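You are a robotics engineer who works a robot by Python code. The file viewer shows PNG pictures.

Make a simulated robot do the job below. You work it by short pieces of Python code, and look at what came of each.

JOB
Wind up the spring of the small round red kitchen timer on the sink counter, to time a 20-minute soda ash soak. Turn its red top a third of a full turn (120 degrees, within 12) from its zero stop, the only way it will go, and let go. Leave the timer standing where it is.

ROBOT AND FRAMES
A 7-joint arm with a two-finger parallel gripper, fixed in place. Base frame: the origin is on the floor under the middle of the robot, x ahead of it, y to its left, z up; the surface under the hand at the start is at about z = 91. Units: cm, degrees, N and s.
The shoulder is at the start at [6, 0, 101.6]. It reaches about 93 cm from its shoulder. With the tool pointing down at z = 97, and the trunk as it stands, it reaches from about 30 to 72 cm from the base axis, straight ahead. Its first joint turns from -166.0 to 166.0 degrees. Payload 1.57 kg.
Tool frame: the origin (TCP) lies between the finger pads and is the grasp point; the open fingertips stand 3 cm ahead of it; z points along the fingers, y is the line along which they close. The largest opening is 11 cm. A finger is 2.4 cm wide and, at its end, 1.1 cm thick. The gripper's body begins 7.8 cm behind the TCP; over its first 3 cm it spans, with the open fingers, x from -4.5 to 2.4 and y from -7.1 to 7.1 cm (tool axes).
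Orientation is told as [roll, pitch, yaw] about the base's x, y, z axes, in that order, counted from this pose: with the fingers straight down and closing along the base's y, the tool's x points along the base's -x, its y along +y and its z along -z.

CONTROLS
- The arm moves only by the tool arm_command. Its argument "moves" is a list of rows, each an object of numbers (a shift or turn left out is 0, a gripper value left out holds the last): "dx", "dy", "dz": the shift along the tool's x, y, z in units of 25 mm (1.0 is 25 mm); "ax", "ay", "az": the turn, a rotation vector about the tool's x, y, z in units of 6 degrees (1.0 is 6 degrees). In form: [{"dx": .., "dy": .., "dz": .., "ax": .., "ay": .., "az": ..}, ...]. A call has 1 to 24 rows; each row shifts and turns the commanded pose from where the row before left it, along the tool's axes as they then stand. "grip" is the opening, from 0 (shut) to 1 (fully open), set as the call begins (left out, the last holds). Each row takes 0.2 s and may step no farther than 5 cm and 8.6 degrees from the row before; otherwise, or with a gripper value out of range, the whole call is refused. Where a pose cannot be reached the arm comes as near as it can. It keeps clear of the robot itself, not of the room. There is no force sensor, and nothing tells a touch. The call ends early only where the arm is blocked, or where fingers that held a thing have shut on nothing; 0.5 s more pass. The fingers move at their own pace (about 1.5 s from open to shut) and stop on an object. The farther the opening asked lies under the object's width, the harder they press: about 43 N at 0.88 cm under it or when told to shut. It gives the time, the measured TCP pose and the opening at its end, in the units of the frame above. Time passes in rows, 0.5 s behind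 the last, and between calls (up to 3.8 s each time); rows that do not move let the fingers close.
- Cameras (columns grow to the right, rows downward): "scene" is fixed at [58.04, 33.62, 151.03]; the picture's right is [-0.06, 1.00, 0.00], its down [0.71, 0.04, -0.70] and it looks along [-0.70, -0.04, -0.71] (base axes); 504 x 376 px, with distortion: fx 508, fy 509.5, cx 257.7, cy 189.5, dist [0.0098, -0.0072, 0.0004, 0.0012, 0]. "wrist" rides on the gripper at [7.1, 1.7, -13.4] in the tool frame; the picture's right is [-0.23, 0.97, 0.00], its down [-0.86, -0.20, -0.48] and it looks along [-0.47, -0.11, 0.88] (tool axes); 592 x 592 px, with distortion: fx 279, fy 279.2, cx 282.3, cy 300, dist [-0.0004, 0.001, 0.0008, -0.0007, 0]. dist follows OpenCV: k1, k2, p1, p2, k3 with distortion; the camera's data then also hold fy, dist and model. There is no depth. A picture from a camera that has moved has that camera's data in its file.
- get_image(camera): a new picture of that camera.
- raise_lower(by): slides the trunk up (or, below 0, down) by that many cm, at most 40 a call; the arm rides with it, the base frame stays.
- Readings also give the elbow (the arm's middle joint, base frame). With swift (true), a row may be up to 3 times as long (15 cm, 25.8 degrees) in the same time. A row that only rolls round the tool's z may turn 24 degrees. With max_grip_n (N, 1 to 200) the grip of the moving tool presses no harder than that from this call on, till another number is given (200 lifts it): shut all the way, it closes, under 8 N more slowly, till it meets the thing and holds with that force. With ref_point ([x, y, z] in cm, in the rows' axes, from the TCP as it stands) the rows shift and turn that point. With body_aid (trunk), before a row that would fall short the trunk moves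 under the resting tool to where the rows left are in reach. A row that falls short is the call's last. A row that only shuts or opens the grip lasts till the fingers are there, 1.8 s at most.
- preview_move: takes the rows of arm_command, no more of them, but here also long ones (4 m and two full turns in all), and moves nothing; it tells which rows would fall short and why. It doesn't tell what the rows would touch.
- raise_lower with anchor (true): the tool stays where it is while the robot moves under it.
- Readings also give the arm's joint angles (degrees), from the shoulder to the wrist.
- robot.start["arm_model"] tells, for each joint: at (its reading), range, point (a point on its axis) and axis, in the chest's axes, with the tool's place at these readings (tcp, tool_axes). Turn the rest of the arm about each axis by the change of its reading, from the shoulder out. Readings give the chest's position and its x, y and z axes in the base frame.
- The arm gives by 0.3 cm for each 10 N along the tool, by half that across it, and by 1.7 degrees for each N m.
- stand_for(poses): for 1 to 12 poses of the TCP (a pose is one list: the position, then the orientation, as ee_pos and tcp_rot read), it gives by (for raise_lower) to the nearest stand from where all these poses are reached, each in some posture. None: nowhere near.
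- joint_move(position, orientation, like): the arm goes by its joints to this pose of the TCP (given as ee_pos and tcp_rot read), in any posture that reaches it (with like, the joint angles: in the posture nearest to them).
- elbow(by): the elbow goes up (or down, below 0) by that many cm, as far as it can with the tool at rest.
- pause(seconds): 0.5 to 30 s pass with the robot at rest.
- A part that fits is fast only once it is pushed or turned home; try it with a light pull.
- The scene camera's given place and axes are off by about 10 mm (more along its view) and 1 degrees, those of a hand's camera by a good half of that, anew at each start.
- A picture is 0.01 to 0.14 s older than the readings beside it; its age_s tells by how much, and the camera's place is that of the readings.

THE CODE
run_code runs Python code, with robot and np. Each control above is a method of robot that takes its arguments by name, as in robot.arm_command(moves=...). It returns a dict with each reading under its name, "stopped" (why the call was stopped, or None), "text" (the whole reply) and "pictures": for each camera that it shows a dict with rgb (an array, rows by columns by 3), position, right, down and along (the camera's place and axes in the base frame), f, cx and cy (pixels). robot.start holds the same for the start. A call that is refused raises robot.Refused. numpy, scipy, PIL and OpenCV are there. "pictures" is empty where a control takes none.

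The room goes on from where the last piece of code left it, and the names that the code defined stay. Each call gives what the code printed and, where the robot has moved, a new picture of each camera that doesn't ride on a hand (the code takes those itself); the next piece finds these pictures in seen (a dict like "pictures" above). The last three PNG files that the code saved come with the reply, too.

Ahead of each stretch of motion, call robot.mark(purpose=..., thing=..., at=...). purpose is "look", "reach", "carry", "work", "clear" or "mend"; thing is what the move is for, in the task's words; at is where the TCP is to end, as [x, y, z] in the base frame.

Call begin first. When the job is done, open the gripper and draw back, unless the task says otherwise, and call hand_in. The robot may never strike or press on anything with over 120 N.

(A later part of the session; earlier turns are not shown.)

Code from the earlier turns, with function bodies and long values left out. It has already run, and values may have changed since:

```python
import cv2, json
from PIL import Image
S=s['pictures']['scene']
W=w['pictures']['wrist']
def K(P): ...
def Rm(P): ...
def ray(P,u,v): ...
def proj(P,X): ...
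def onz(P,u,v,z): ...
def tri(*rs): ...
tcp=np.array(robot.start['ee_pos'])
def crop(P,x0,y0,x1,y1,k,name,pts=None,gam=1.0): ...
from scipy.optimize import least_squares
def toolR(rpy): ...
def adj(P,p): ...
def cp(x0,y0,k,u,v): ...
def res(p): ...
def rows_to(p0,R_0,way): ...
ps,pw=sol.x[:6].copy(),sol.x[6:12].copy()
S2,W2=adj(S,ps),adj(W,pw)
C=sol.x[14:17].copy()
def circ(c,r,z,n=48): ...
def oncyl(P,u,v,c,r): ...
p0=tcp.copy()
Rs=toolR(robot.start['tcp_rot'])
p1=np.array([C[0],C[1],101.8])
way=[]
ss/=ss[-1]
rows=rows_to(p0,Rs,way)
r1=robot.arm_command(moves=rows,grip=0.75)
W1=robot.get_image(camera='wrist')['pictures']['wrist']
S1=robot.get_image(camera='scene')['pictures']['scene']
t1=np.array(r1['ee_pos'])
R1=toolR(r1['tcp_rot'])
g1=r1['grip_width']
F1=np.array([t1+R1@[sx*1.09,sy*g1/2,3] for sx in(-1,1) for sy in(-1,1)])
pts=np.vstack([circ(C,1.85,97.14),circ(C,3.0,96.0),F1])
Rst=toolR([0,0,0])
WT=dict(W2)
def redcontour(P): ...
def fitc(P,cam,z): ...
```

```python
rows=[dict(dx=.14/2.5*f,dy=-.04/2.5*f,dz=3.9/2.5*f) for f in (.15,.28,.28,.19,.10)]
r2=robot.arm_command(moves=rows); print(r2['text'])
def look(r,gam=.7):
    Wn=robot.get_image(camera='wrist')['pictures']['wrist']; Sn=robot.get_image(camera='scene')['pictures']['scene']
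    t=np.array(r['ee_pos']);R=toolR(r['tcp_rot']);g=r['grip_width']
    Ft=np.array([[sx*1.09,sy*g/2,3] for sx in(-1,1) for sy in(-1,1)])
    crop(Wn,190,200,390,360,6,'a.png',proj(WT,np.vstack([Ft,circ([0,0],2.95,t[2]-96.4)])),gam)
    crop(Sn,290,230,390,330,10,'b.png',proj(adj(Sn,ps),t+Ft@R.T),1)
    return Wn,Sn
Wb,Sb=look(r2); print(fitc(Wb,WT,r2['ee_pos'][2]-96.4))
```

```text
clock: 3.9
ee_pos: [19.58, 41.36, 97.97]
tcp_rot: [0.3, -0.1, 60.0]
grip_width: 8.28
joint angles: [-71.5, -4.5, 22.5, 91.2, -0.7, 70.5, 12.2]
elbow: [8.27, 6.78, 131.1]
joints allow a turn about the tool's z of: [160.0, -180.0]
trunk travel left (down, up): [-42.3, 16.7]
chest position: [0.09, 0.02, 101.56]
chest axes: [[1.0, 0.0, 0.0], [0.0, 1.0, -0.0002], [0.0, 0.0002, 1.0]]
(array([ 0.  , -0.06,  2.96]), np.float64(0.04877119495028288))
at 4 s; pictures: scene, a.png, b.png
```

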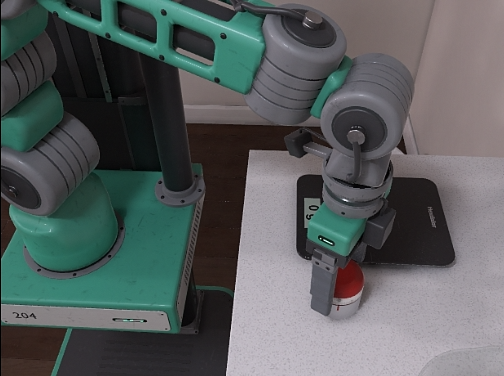

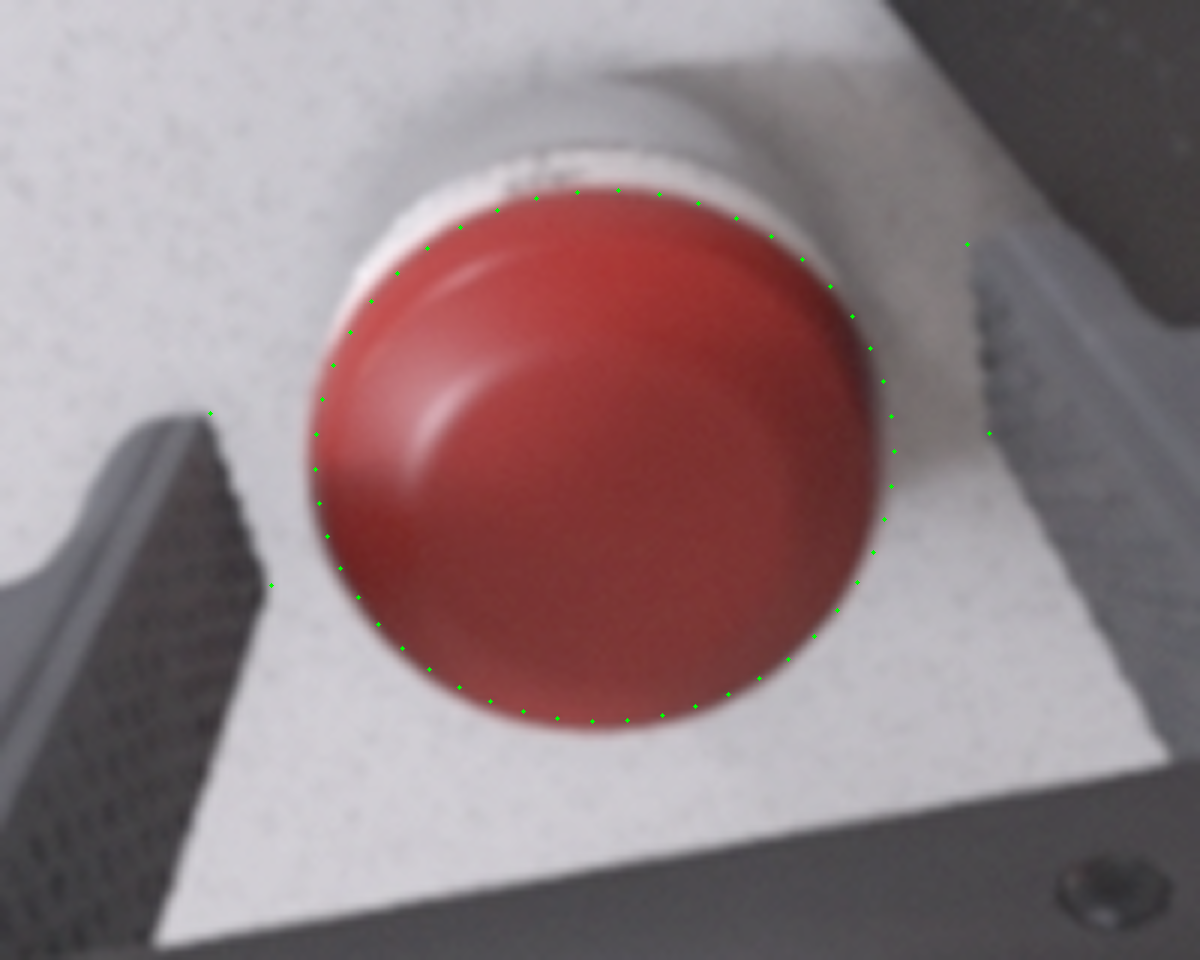

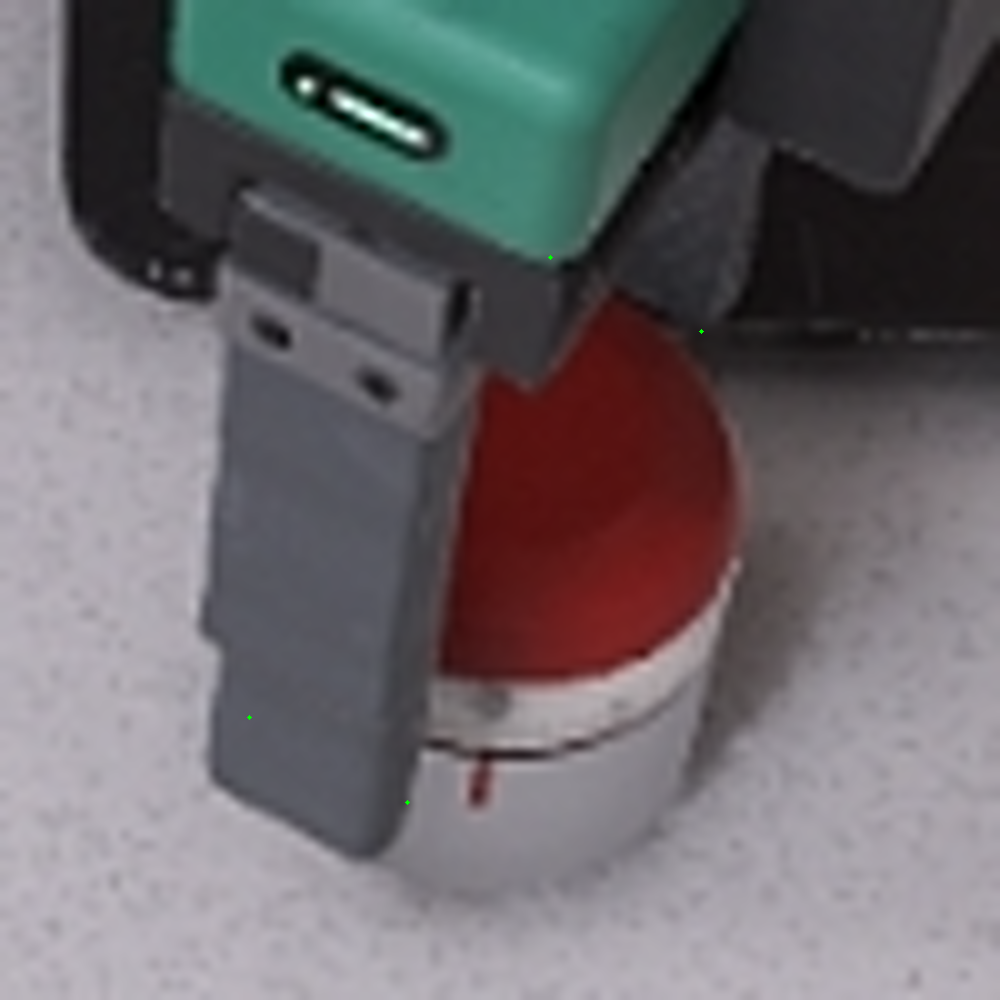

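```python
def avg(cam,n=6): return np.mean([robot.get_image(camera=cam)['pictures'][cam]['rgb'].astype(np.float32) for i in range(n)],0)
Wa=avg('wrist',8)
def unwrapW(img,c,r,a0,a1,z0,z1,k=200):
    th=np.radians(np.linspace(a0,a1,int(abs(np.radians(a1-a0))*r*k))); z=np.linspace(z0,z1,int(abs(z1-z0)*k))
    T,Z=np.meshgrid(th,z); X=np.c_[c[0]+r*np.cos(T.ravel()),c[1]+r*np.sin(T.ravel()),Z.ravel()]
    uv=proj(WT,X).reshape(*T.shape,2).astype(np.float32)
    return cv2.remap(img,uv[...,0],uv[...,1],cv2.INTER_CUBIC)
u=unwrapW(Wa,[0,-.06],2.96,55,-55,1.5,4.2)[...,1]
lo,hi=np.percentile(u,[35,97])
Image.fromarray((np.clip((u-lo)/(hi-lo),0,1)*255).astype(np.uint8)).save('a.png')
g=Wa[218:242,262:302,1][::-1,::-1]
Image.fromarray(cv2.resize((np.clip((g-lo)/(hi-lo),0,1)*255).astype(np.uint8),None,fx=25,fy=40,interpolation=cv2.INTER_NEAREST)).save('b.png')
```

```text
at 4 s; pictures: a.png, b.png
```

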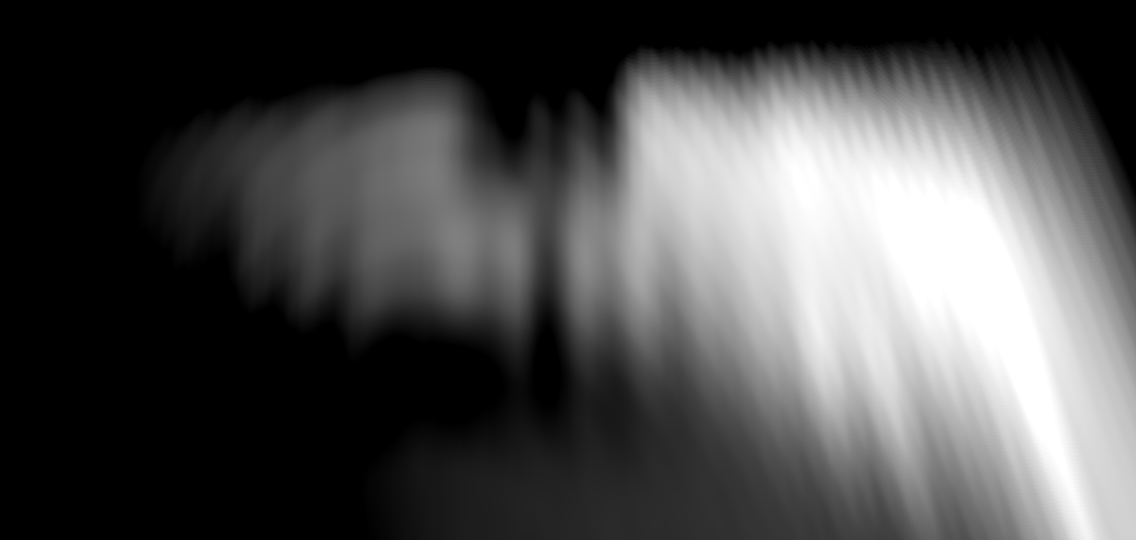

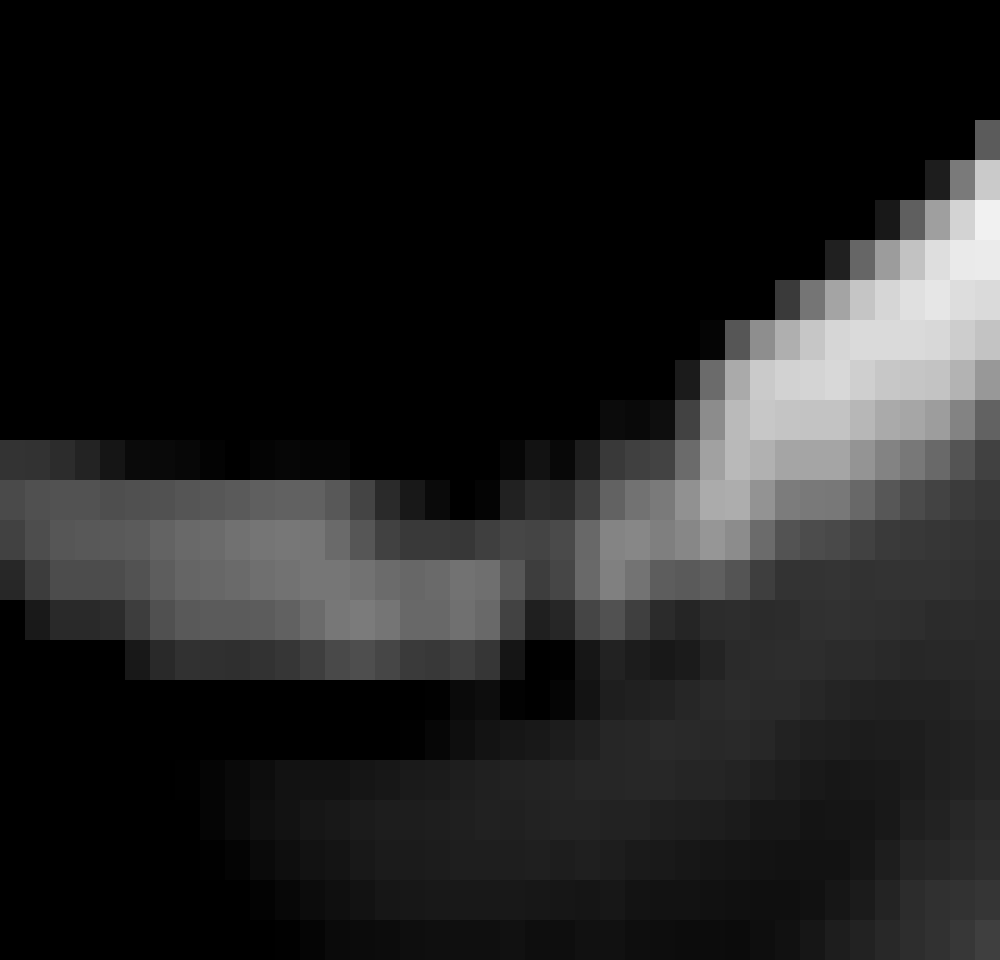

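```python
r3=robot.arm_command(moves=[dict(dx=0)],grip=0,max_grip_n=20); print(r3['text'])
Wc,Sc=look(r3); 
Image.open('b.png').save('c.png')
if 5.4<r3['grip_width']<6.3:
    robot.mark(purpose='work',thing='red top of the kitchen timer',at=[19.58,41.36,97.85])
    r4=robot.arm_command(moves=[dict(dz=.06),dict(az=.7),dict(az=1.0),dict(az=.8)]); print(r4['text'])
    Wd,Sd=look(r4)
```

```text
clock: 5.8
ee_pos: [19.57, 41.37, 97.97]
tcp_rot: [0.2, -0.1, 60.0]
grip_width: 6.06
joint angles: [-71.5, -4.4, 22.5, 91.2, -0.6, 70.6, 12.1]
elbow: [8.27, 6.78, 131.1]
joints allow a turn about the tool's z of: [160.0, -180.0]
trunk travel left (down, up): [-42.3, 16.7]
chest position: [0.09, 0.02, 101.56]
chest axes: [[1.0, 0.0, 0.0], [0.0, 1.0, -0.0002], [0.0, 0.0002, 1.0]]
clock: 7.0
ee_pos: [19.56, 41.34, 97.97]
tcp_rot: [0.3, -0.1, 45.0]
grip_width: 6.06
joint angles: [-71.6, -4.4, 22.5, 91.2, -0.4, 70.5, 27.0]
elbow: [8.27, 6.78, 131.1]
joints allow a turn about the tool's z of: [140.0, -190.0]
trunk travel left (down, up): [-42.3, 16.7]
chest position: [0.08, -0.0, 101.56]
chest axes: [[1.0, 0.0, 0.0001], [0.0, 1.0, 0.0], [-0.0001, 0.0, 1.0]]
at 7 s; pictures: scene, c.png, a.png, b.png
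```

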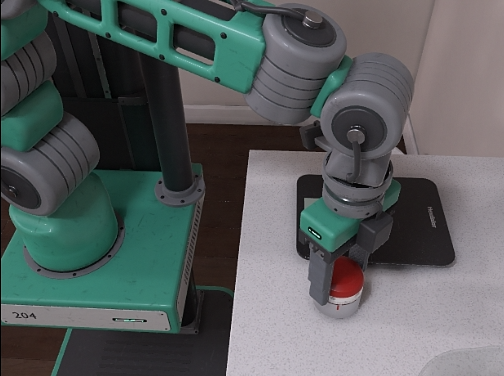

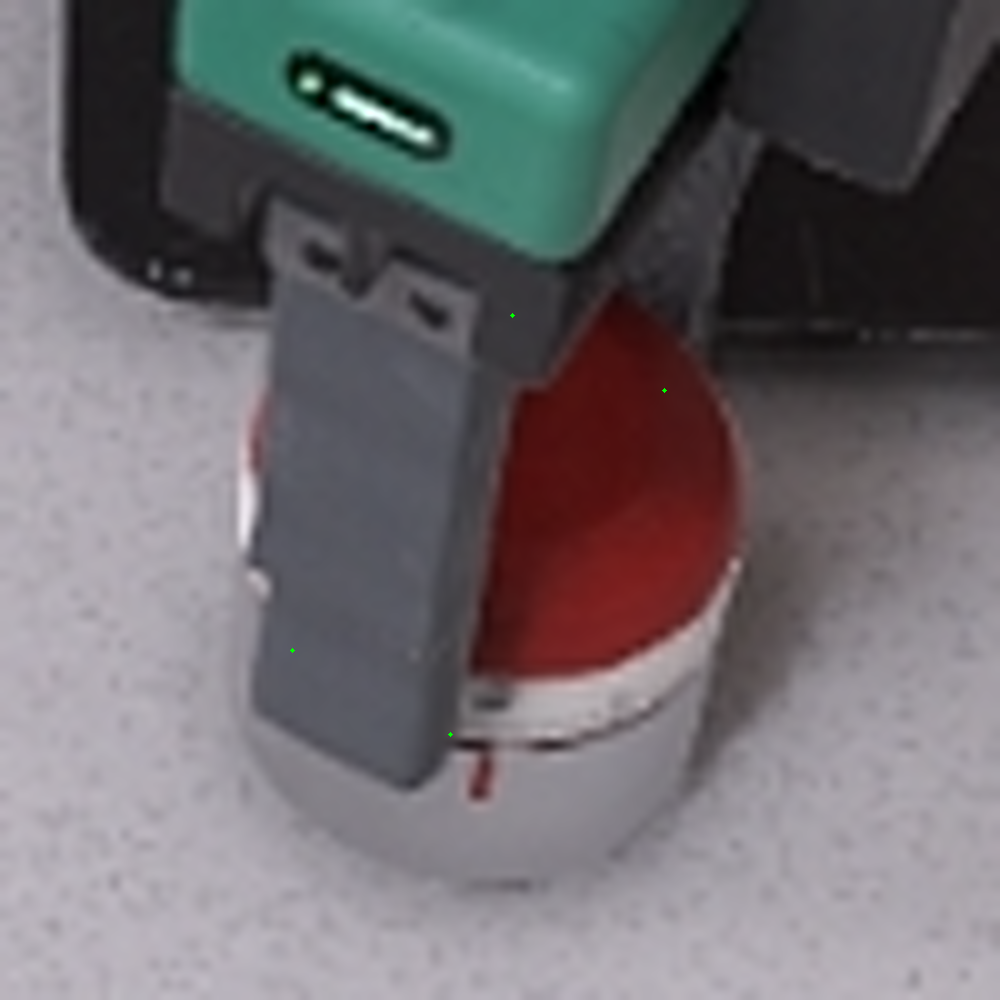

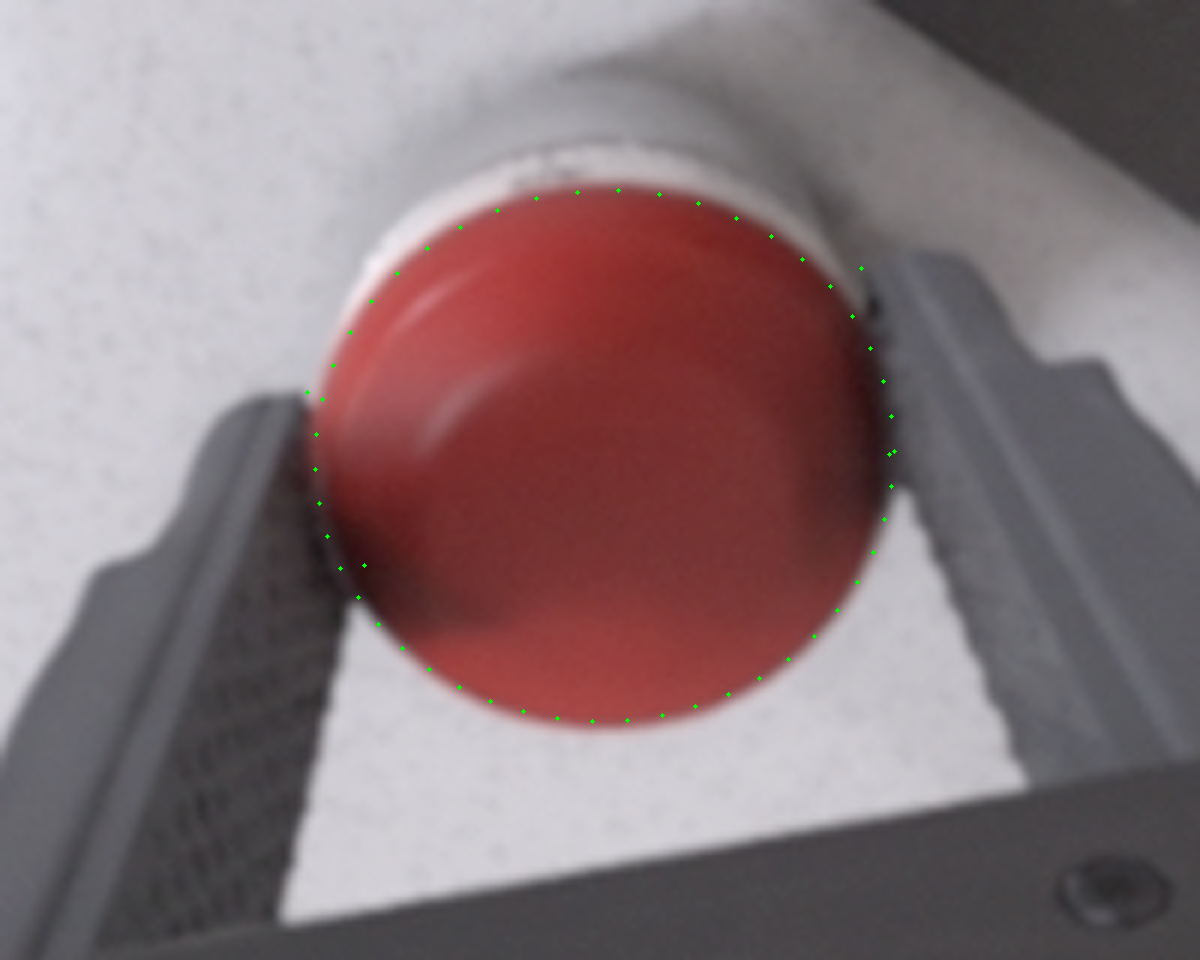

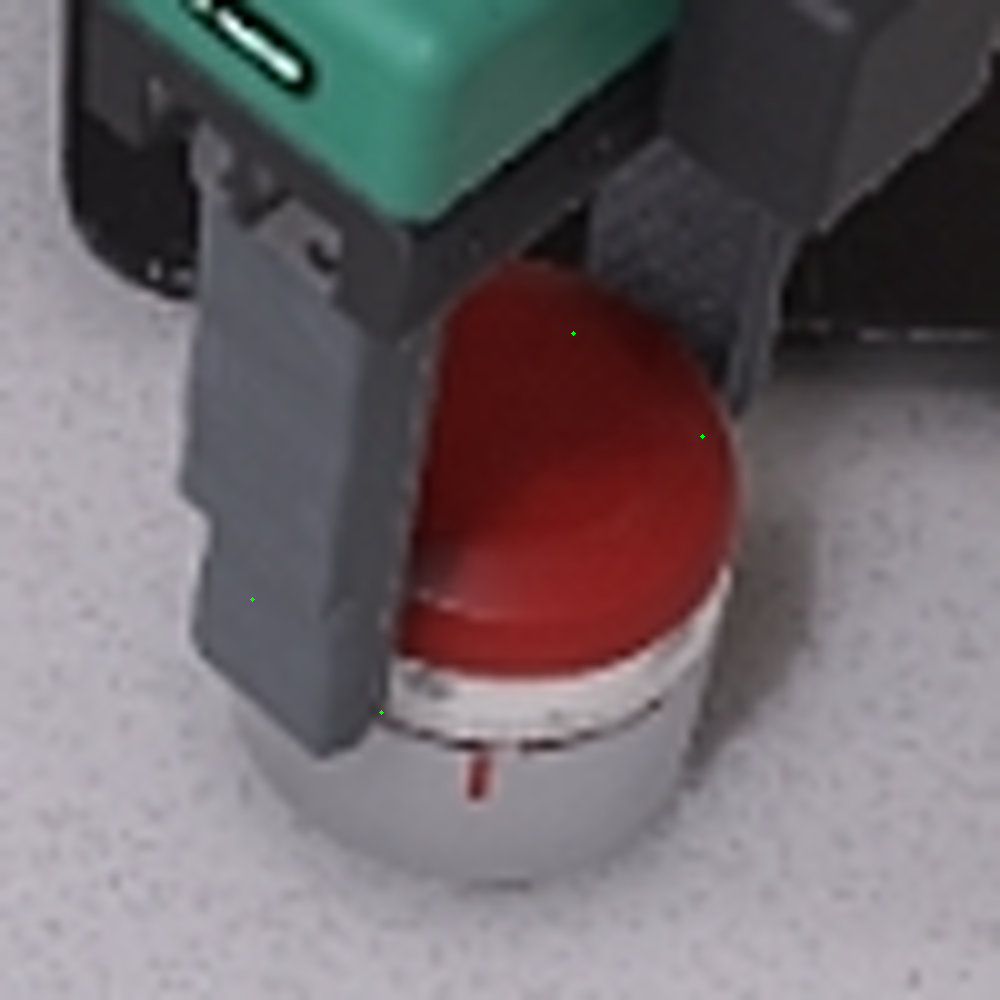

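```python
st_=np.array([4,8,11,12,12,12,12,12,11,8,4.]); st_*=105.5/st_.sum()
r5=robot.arm_command(moves=[dict(az=float(a/6)) for a in st_]); print(r5['text'],r5['stopped'])
We,Se=look(r5)
```

```text
clock: 9.7
ee_pos: [19.54, 41.35, 97.97]
tcp_rot: [0.2, -0.2, -60.6]
grip_width: 6.06
joint angles: [-72.1, -4.3, 22.4, 91.2, 0.8, 70.6, 131.9]
elbow: [8.2, 6.93, 130.6]
joints allow a turn about the tool's z of: [40.0, -300.0]
trunk travel left (down, up): [-42.3, 16.7]
chest position: [0.08, -0.0, 101.56]
chest axes: [[1.0, 0.0001, 0.0002], [-0.0001, 1.0, 0.0], [-0.0002, 0.0, 1.0]] None
at 10 s; pictures: scene, a.png, b.png
```

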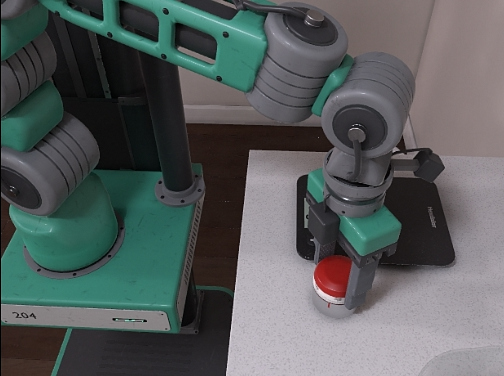

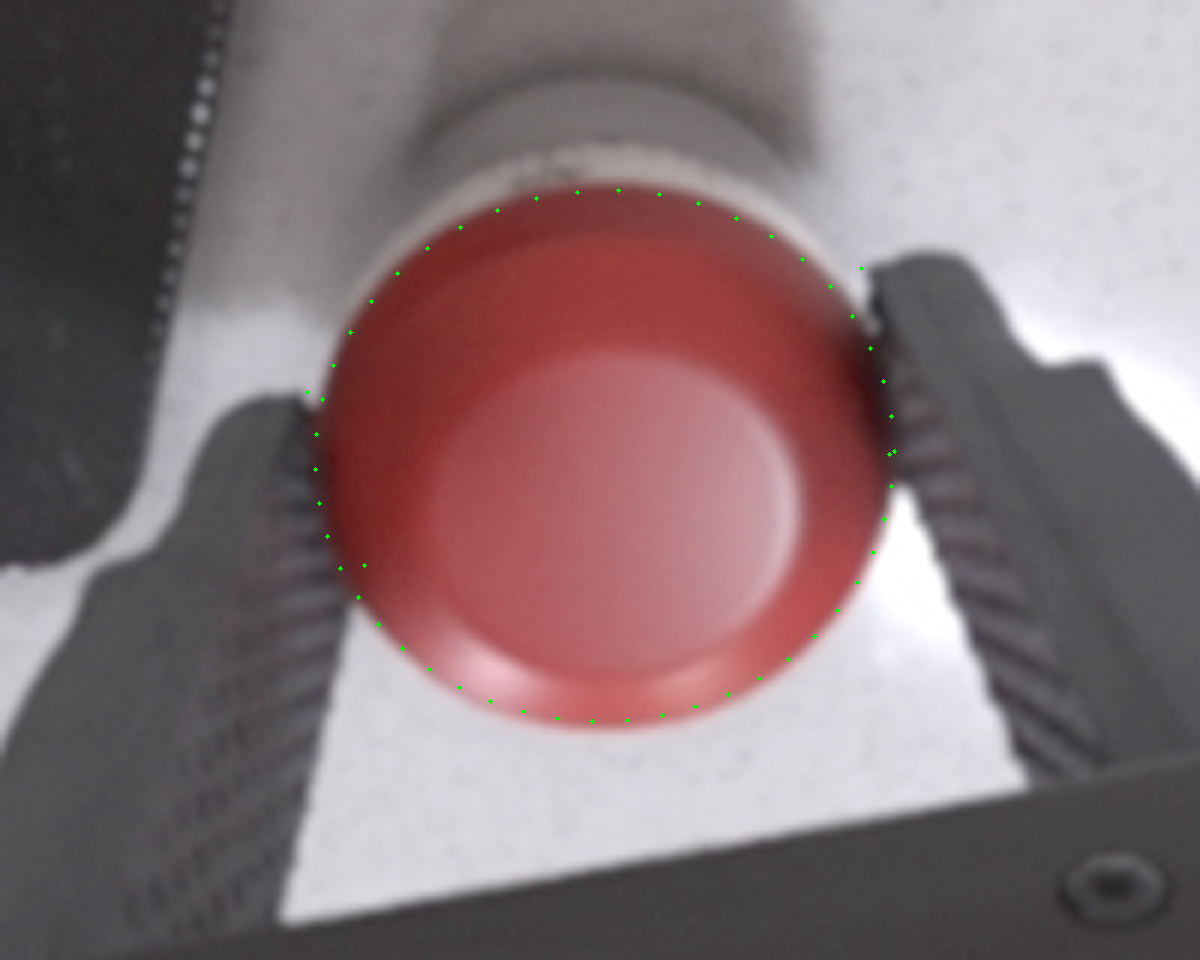

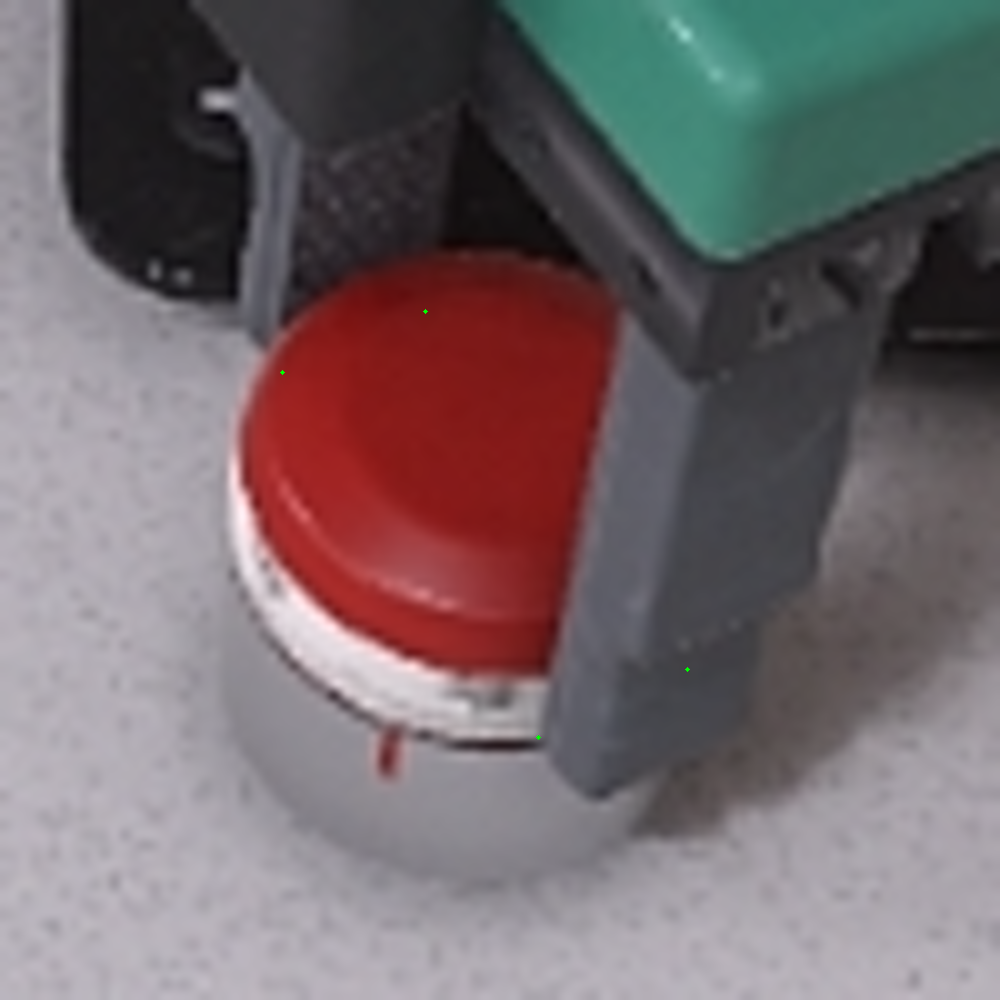

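```python
def ptr(P,box):
    x0,y0,x1,y1=box; a=P['rgb'][y0:y1,x0:x1].astype(float); w=np.clip(a[...,0]-a[...,1]-15,0,None)
    yy,xx=np.mgrid[y0:y1,x0:x1]; return np.array([(w*xx).sum(),(w*yy).sum()])/w.sum()
def cen(P,z=96.1):
    # centre from the red/white edge at the front
    a=P['rgb'].astype(float); out=[]
    for x in range(317,343):
        col=a[278:303,x,1]; i=np.argmax(np.diff(col)); lo_,hi_=col[max(i-2,0)],col[i:i+3].max(); m=(lo_+hi_)/2
        j=[k for k in range(max(i-2,0),i+2) if col[k]<=m<col[k+1]]
        if j: k=j[0]; out.append(onz(S2,x,278+k+(m-col[k])/(col[k+1]-col[k]),z)[:2])
    X=np.array(out); return least_squares(lambda p:np.linalg.norm(X-p,axis=1)-3.03,C[:2],loss='soft_l1',f_scale=.03).x
c0=cen(S);ce=cen(Se);print(c0,ce)
for n,P,b,c in(('start',S,(333,306,342,313),c0),('now',Se,(324,303,333,310),ce)):
    uv=ptr(P,b); print(n,uv,oncyl(S2,*uv,c,3.03))
print('zero at start',oncyl(S2,*cp(295,240,10,440,600),c0,3.03),'20 now',oncyl(S2,*cp(290,230,10,480,697),ce,3.03))
```

```text
[19.68 41.36] [19.61 41.3 ]
start [337.65 307.84] [-0.67 93.84]
now [328.47 304.9 ] [-21.63  93.96]
zero at start [-2.57 95.73] 20 now [-3.69 95.66]
at 10 s; pictures: none, as the robot has not moved
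```

```python
robot.mark(purpose='work',thing='red top of the kitchen timer',at=[19.55,41.35,97.9])
r6=robot.arm_command(moves=[dict(dz=.07),dict(dz=.08),dict(az=.5),dict(az=.9),dict(az=.9),dict(az=.8),dict(az=.4)],grip=0,max_grip_n=35); print(r6['text'],r6['stopped'])
Wf,Sf=look(r6)
```

```text
clock: 11.8
ee_pos: [19.57, 41.39, 97.97]
tcp_rot: [0.2, -0.1, -81.6]
grip_width: 6.03
joint angles: [-72.0, -4.0, 22.4, 90.9, 0.7, 70.8, 152.9]
elbow: [8.62, 7.02, 130.54]
joints allow a turn about the tool's z of: [10.0, -320.0]
trunk travel left (down, up): [-42.3, 16.7]
chest position: [0.07, -0.04, 101.56]
chest axes: [[1.0, 0.0001, 0.0002], [-0.0001, 1.0, 0.0005], [-0.0002, -0.0005, 1.0]] None
at 12 s; pictures: scene, a.png, b.png
```

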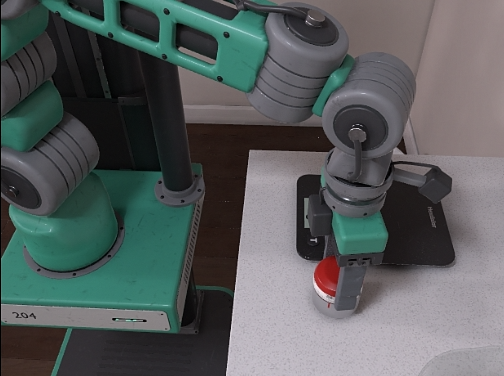

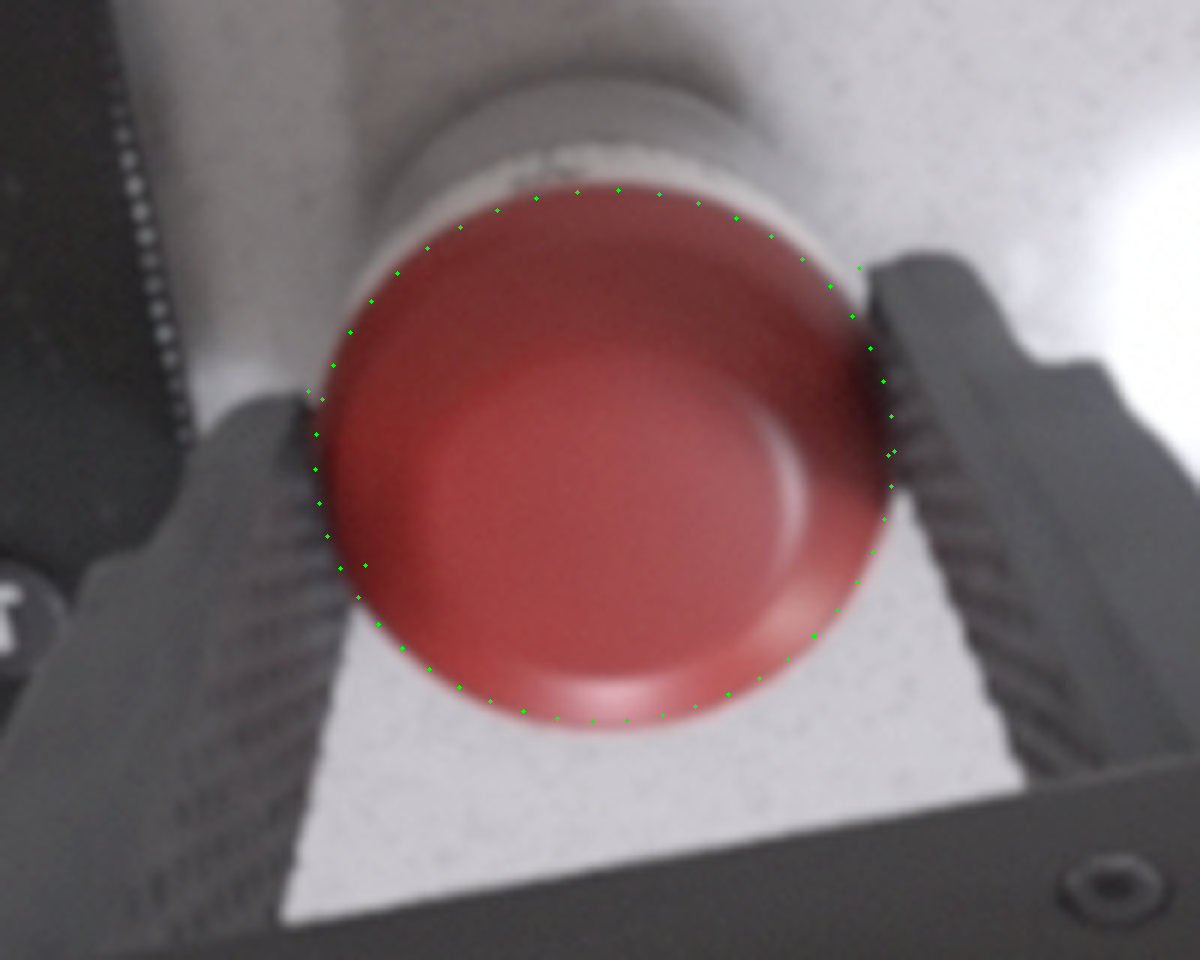

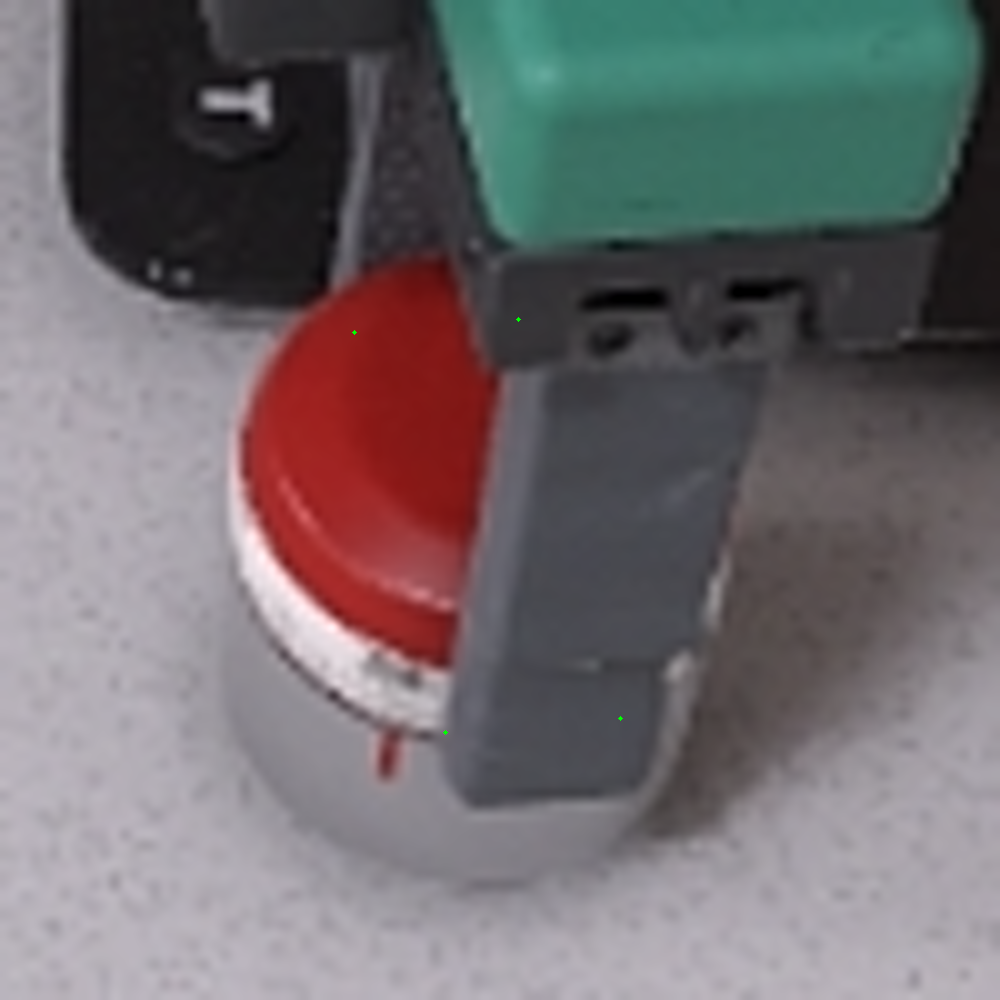

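```python
print(oncyl(S2,*ptr(Sf,(324,303,333,310)),ce,3.03))
robot.mark(purpose='clear',thing='kitchen timer',at=[19.57,41.39,110.0])
r7=robot.arm_command(moves=[dict(dz=-.18),dict(dz=0)],grip=0.78); print(r7['ee_pos'],r7['grip_width'],r7['stopped'])
if r7['grip_width']>6.8:
    r8=robot.arm_command(moves=[dict(dz=-d/2.5) for d in (.8,1.8,2.6,2.6,2.2,1.4,.6)]); print(r8['text'])
    Sg=robot.get_image(camera='scene')['pictures']['scene']; Wg=robot.get_image(camera='wrist')['pictures']['wrist']
    crop(Sg,295,240,385,330,10,'a.png'); Image.fromarray(Wg['rgb']).save('b.png')
    cg=cen(Sg); print(cg,oncyl(S2,*ptr(Sg,(324,303,333,310)),cg,3.03))
```

```text
[-21.74  93.95]
[19.58, 41.35, 97.94] 8.56 None
clock: 14.9
ee_pos: [19.63, 41.24, 109.91]
tcp_rot: [0.2, -0.1, -81.6]
grip_width: 8.56
joint angles: [-73.0, -2.0, 13.8, 80.3, 5.9, 87.9, 148.6]
elbow: [7.84, 6.36, 131.73]
joints allow a turn about the tool's z of: [90.0, -360.0]
trunk travel left (down, up): [-42.3, 16.7]
chest position: [0.09, 0.02, 101.56]
chest axes: [[1.0, 0.0, 0.0], [0.0, 1.0, -0.0002], [0.0, 0.0002, 1.0]]
[19.62 41.26] [-21.79  93.95]
at 15 s; pictures: scene, a.png, b.png
```

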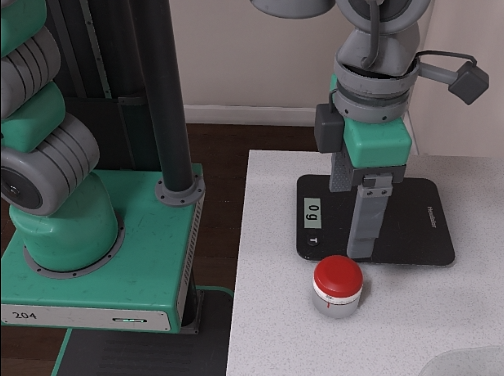

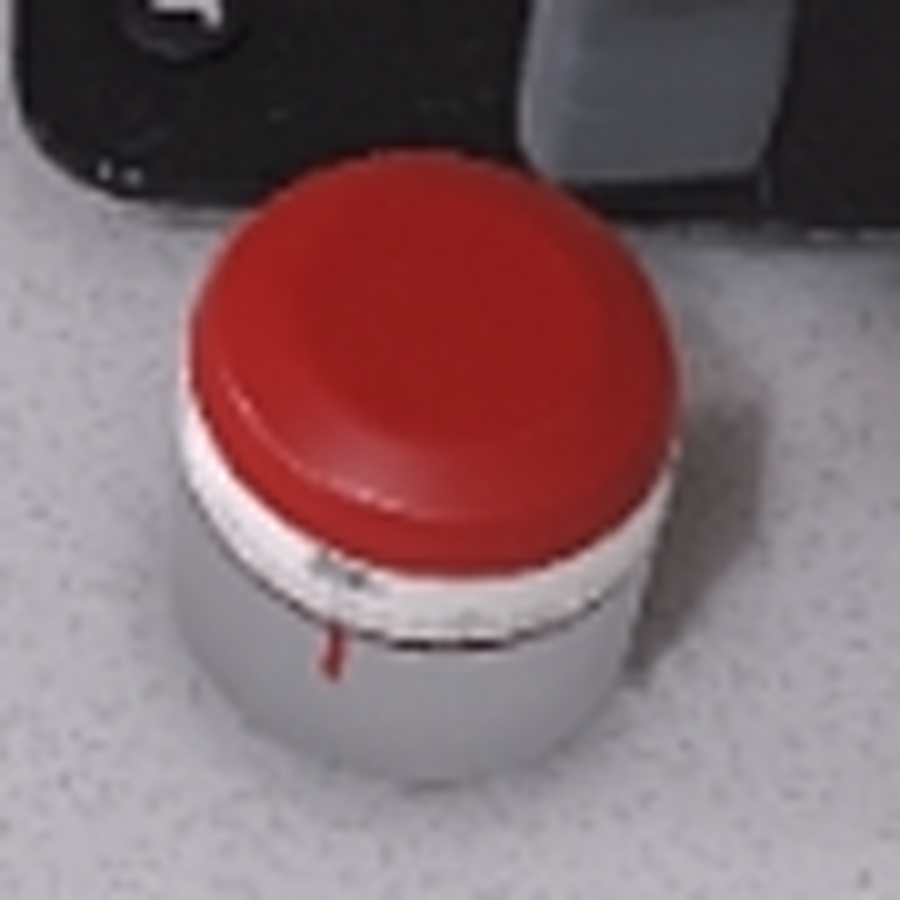

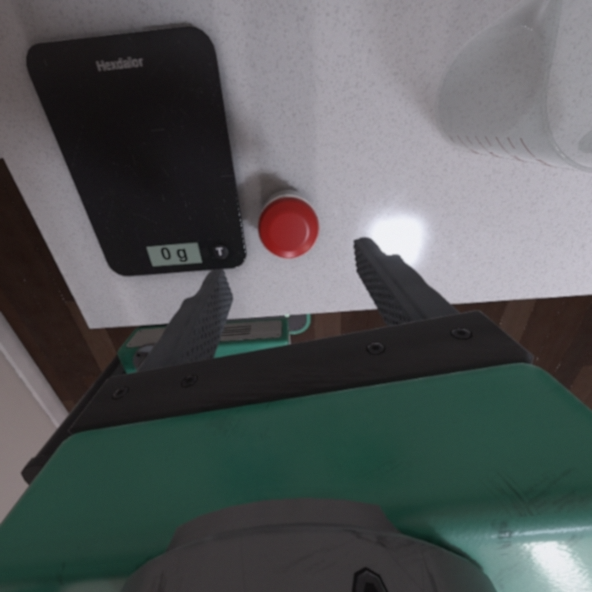

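Request:
hand_in()

```text
Handed in.
```

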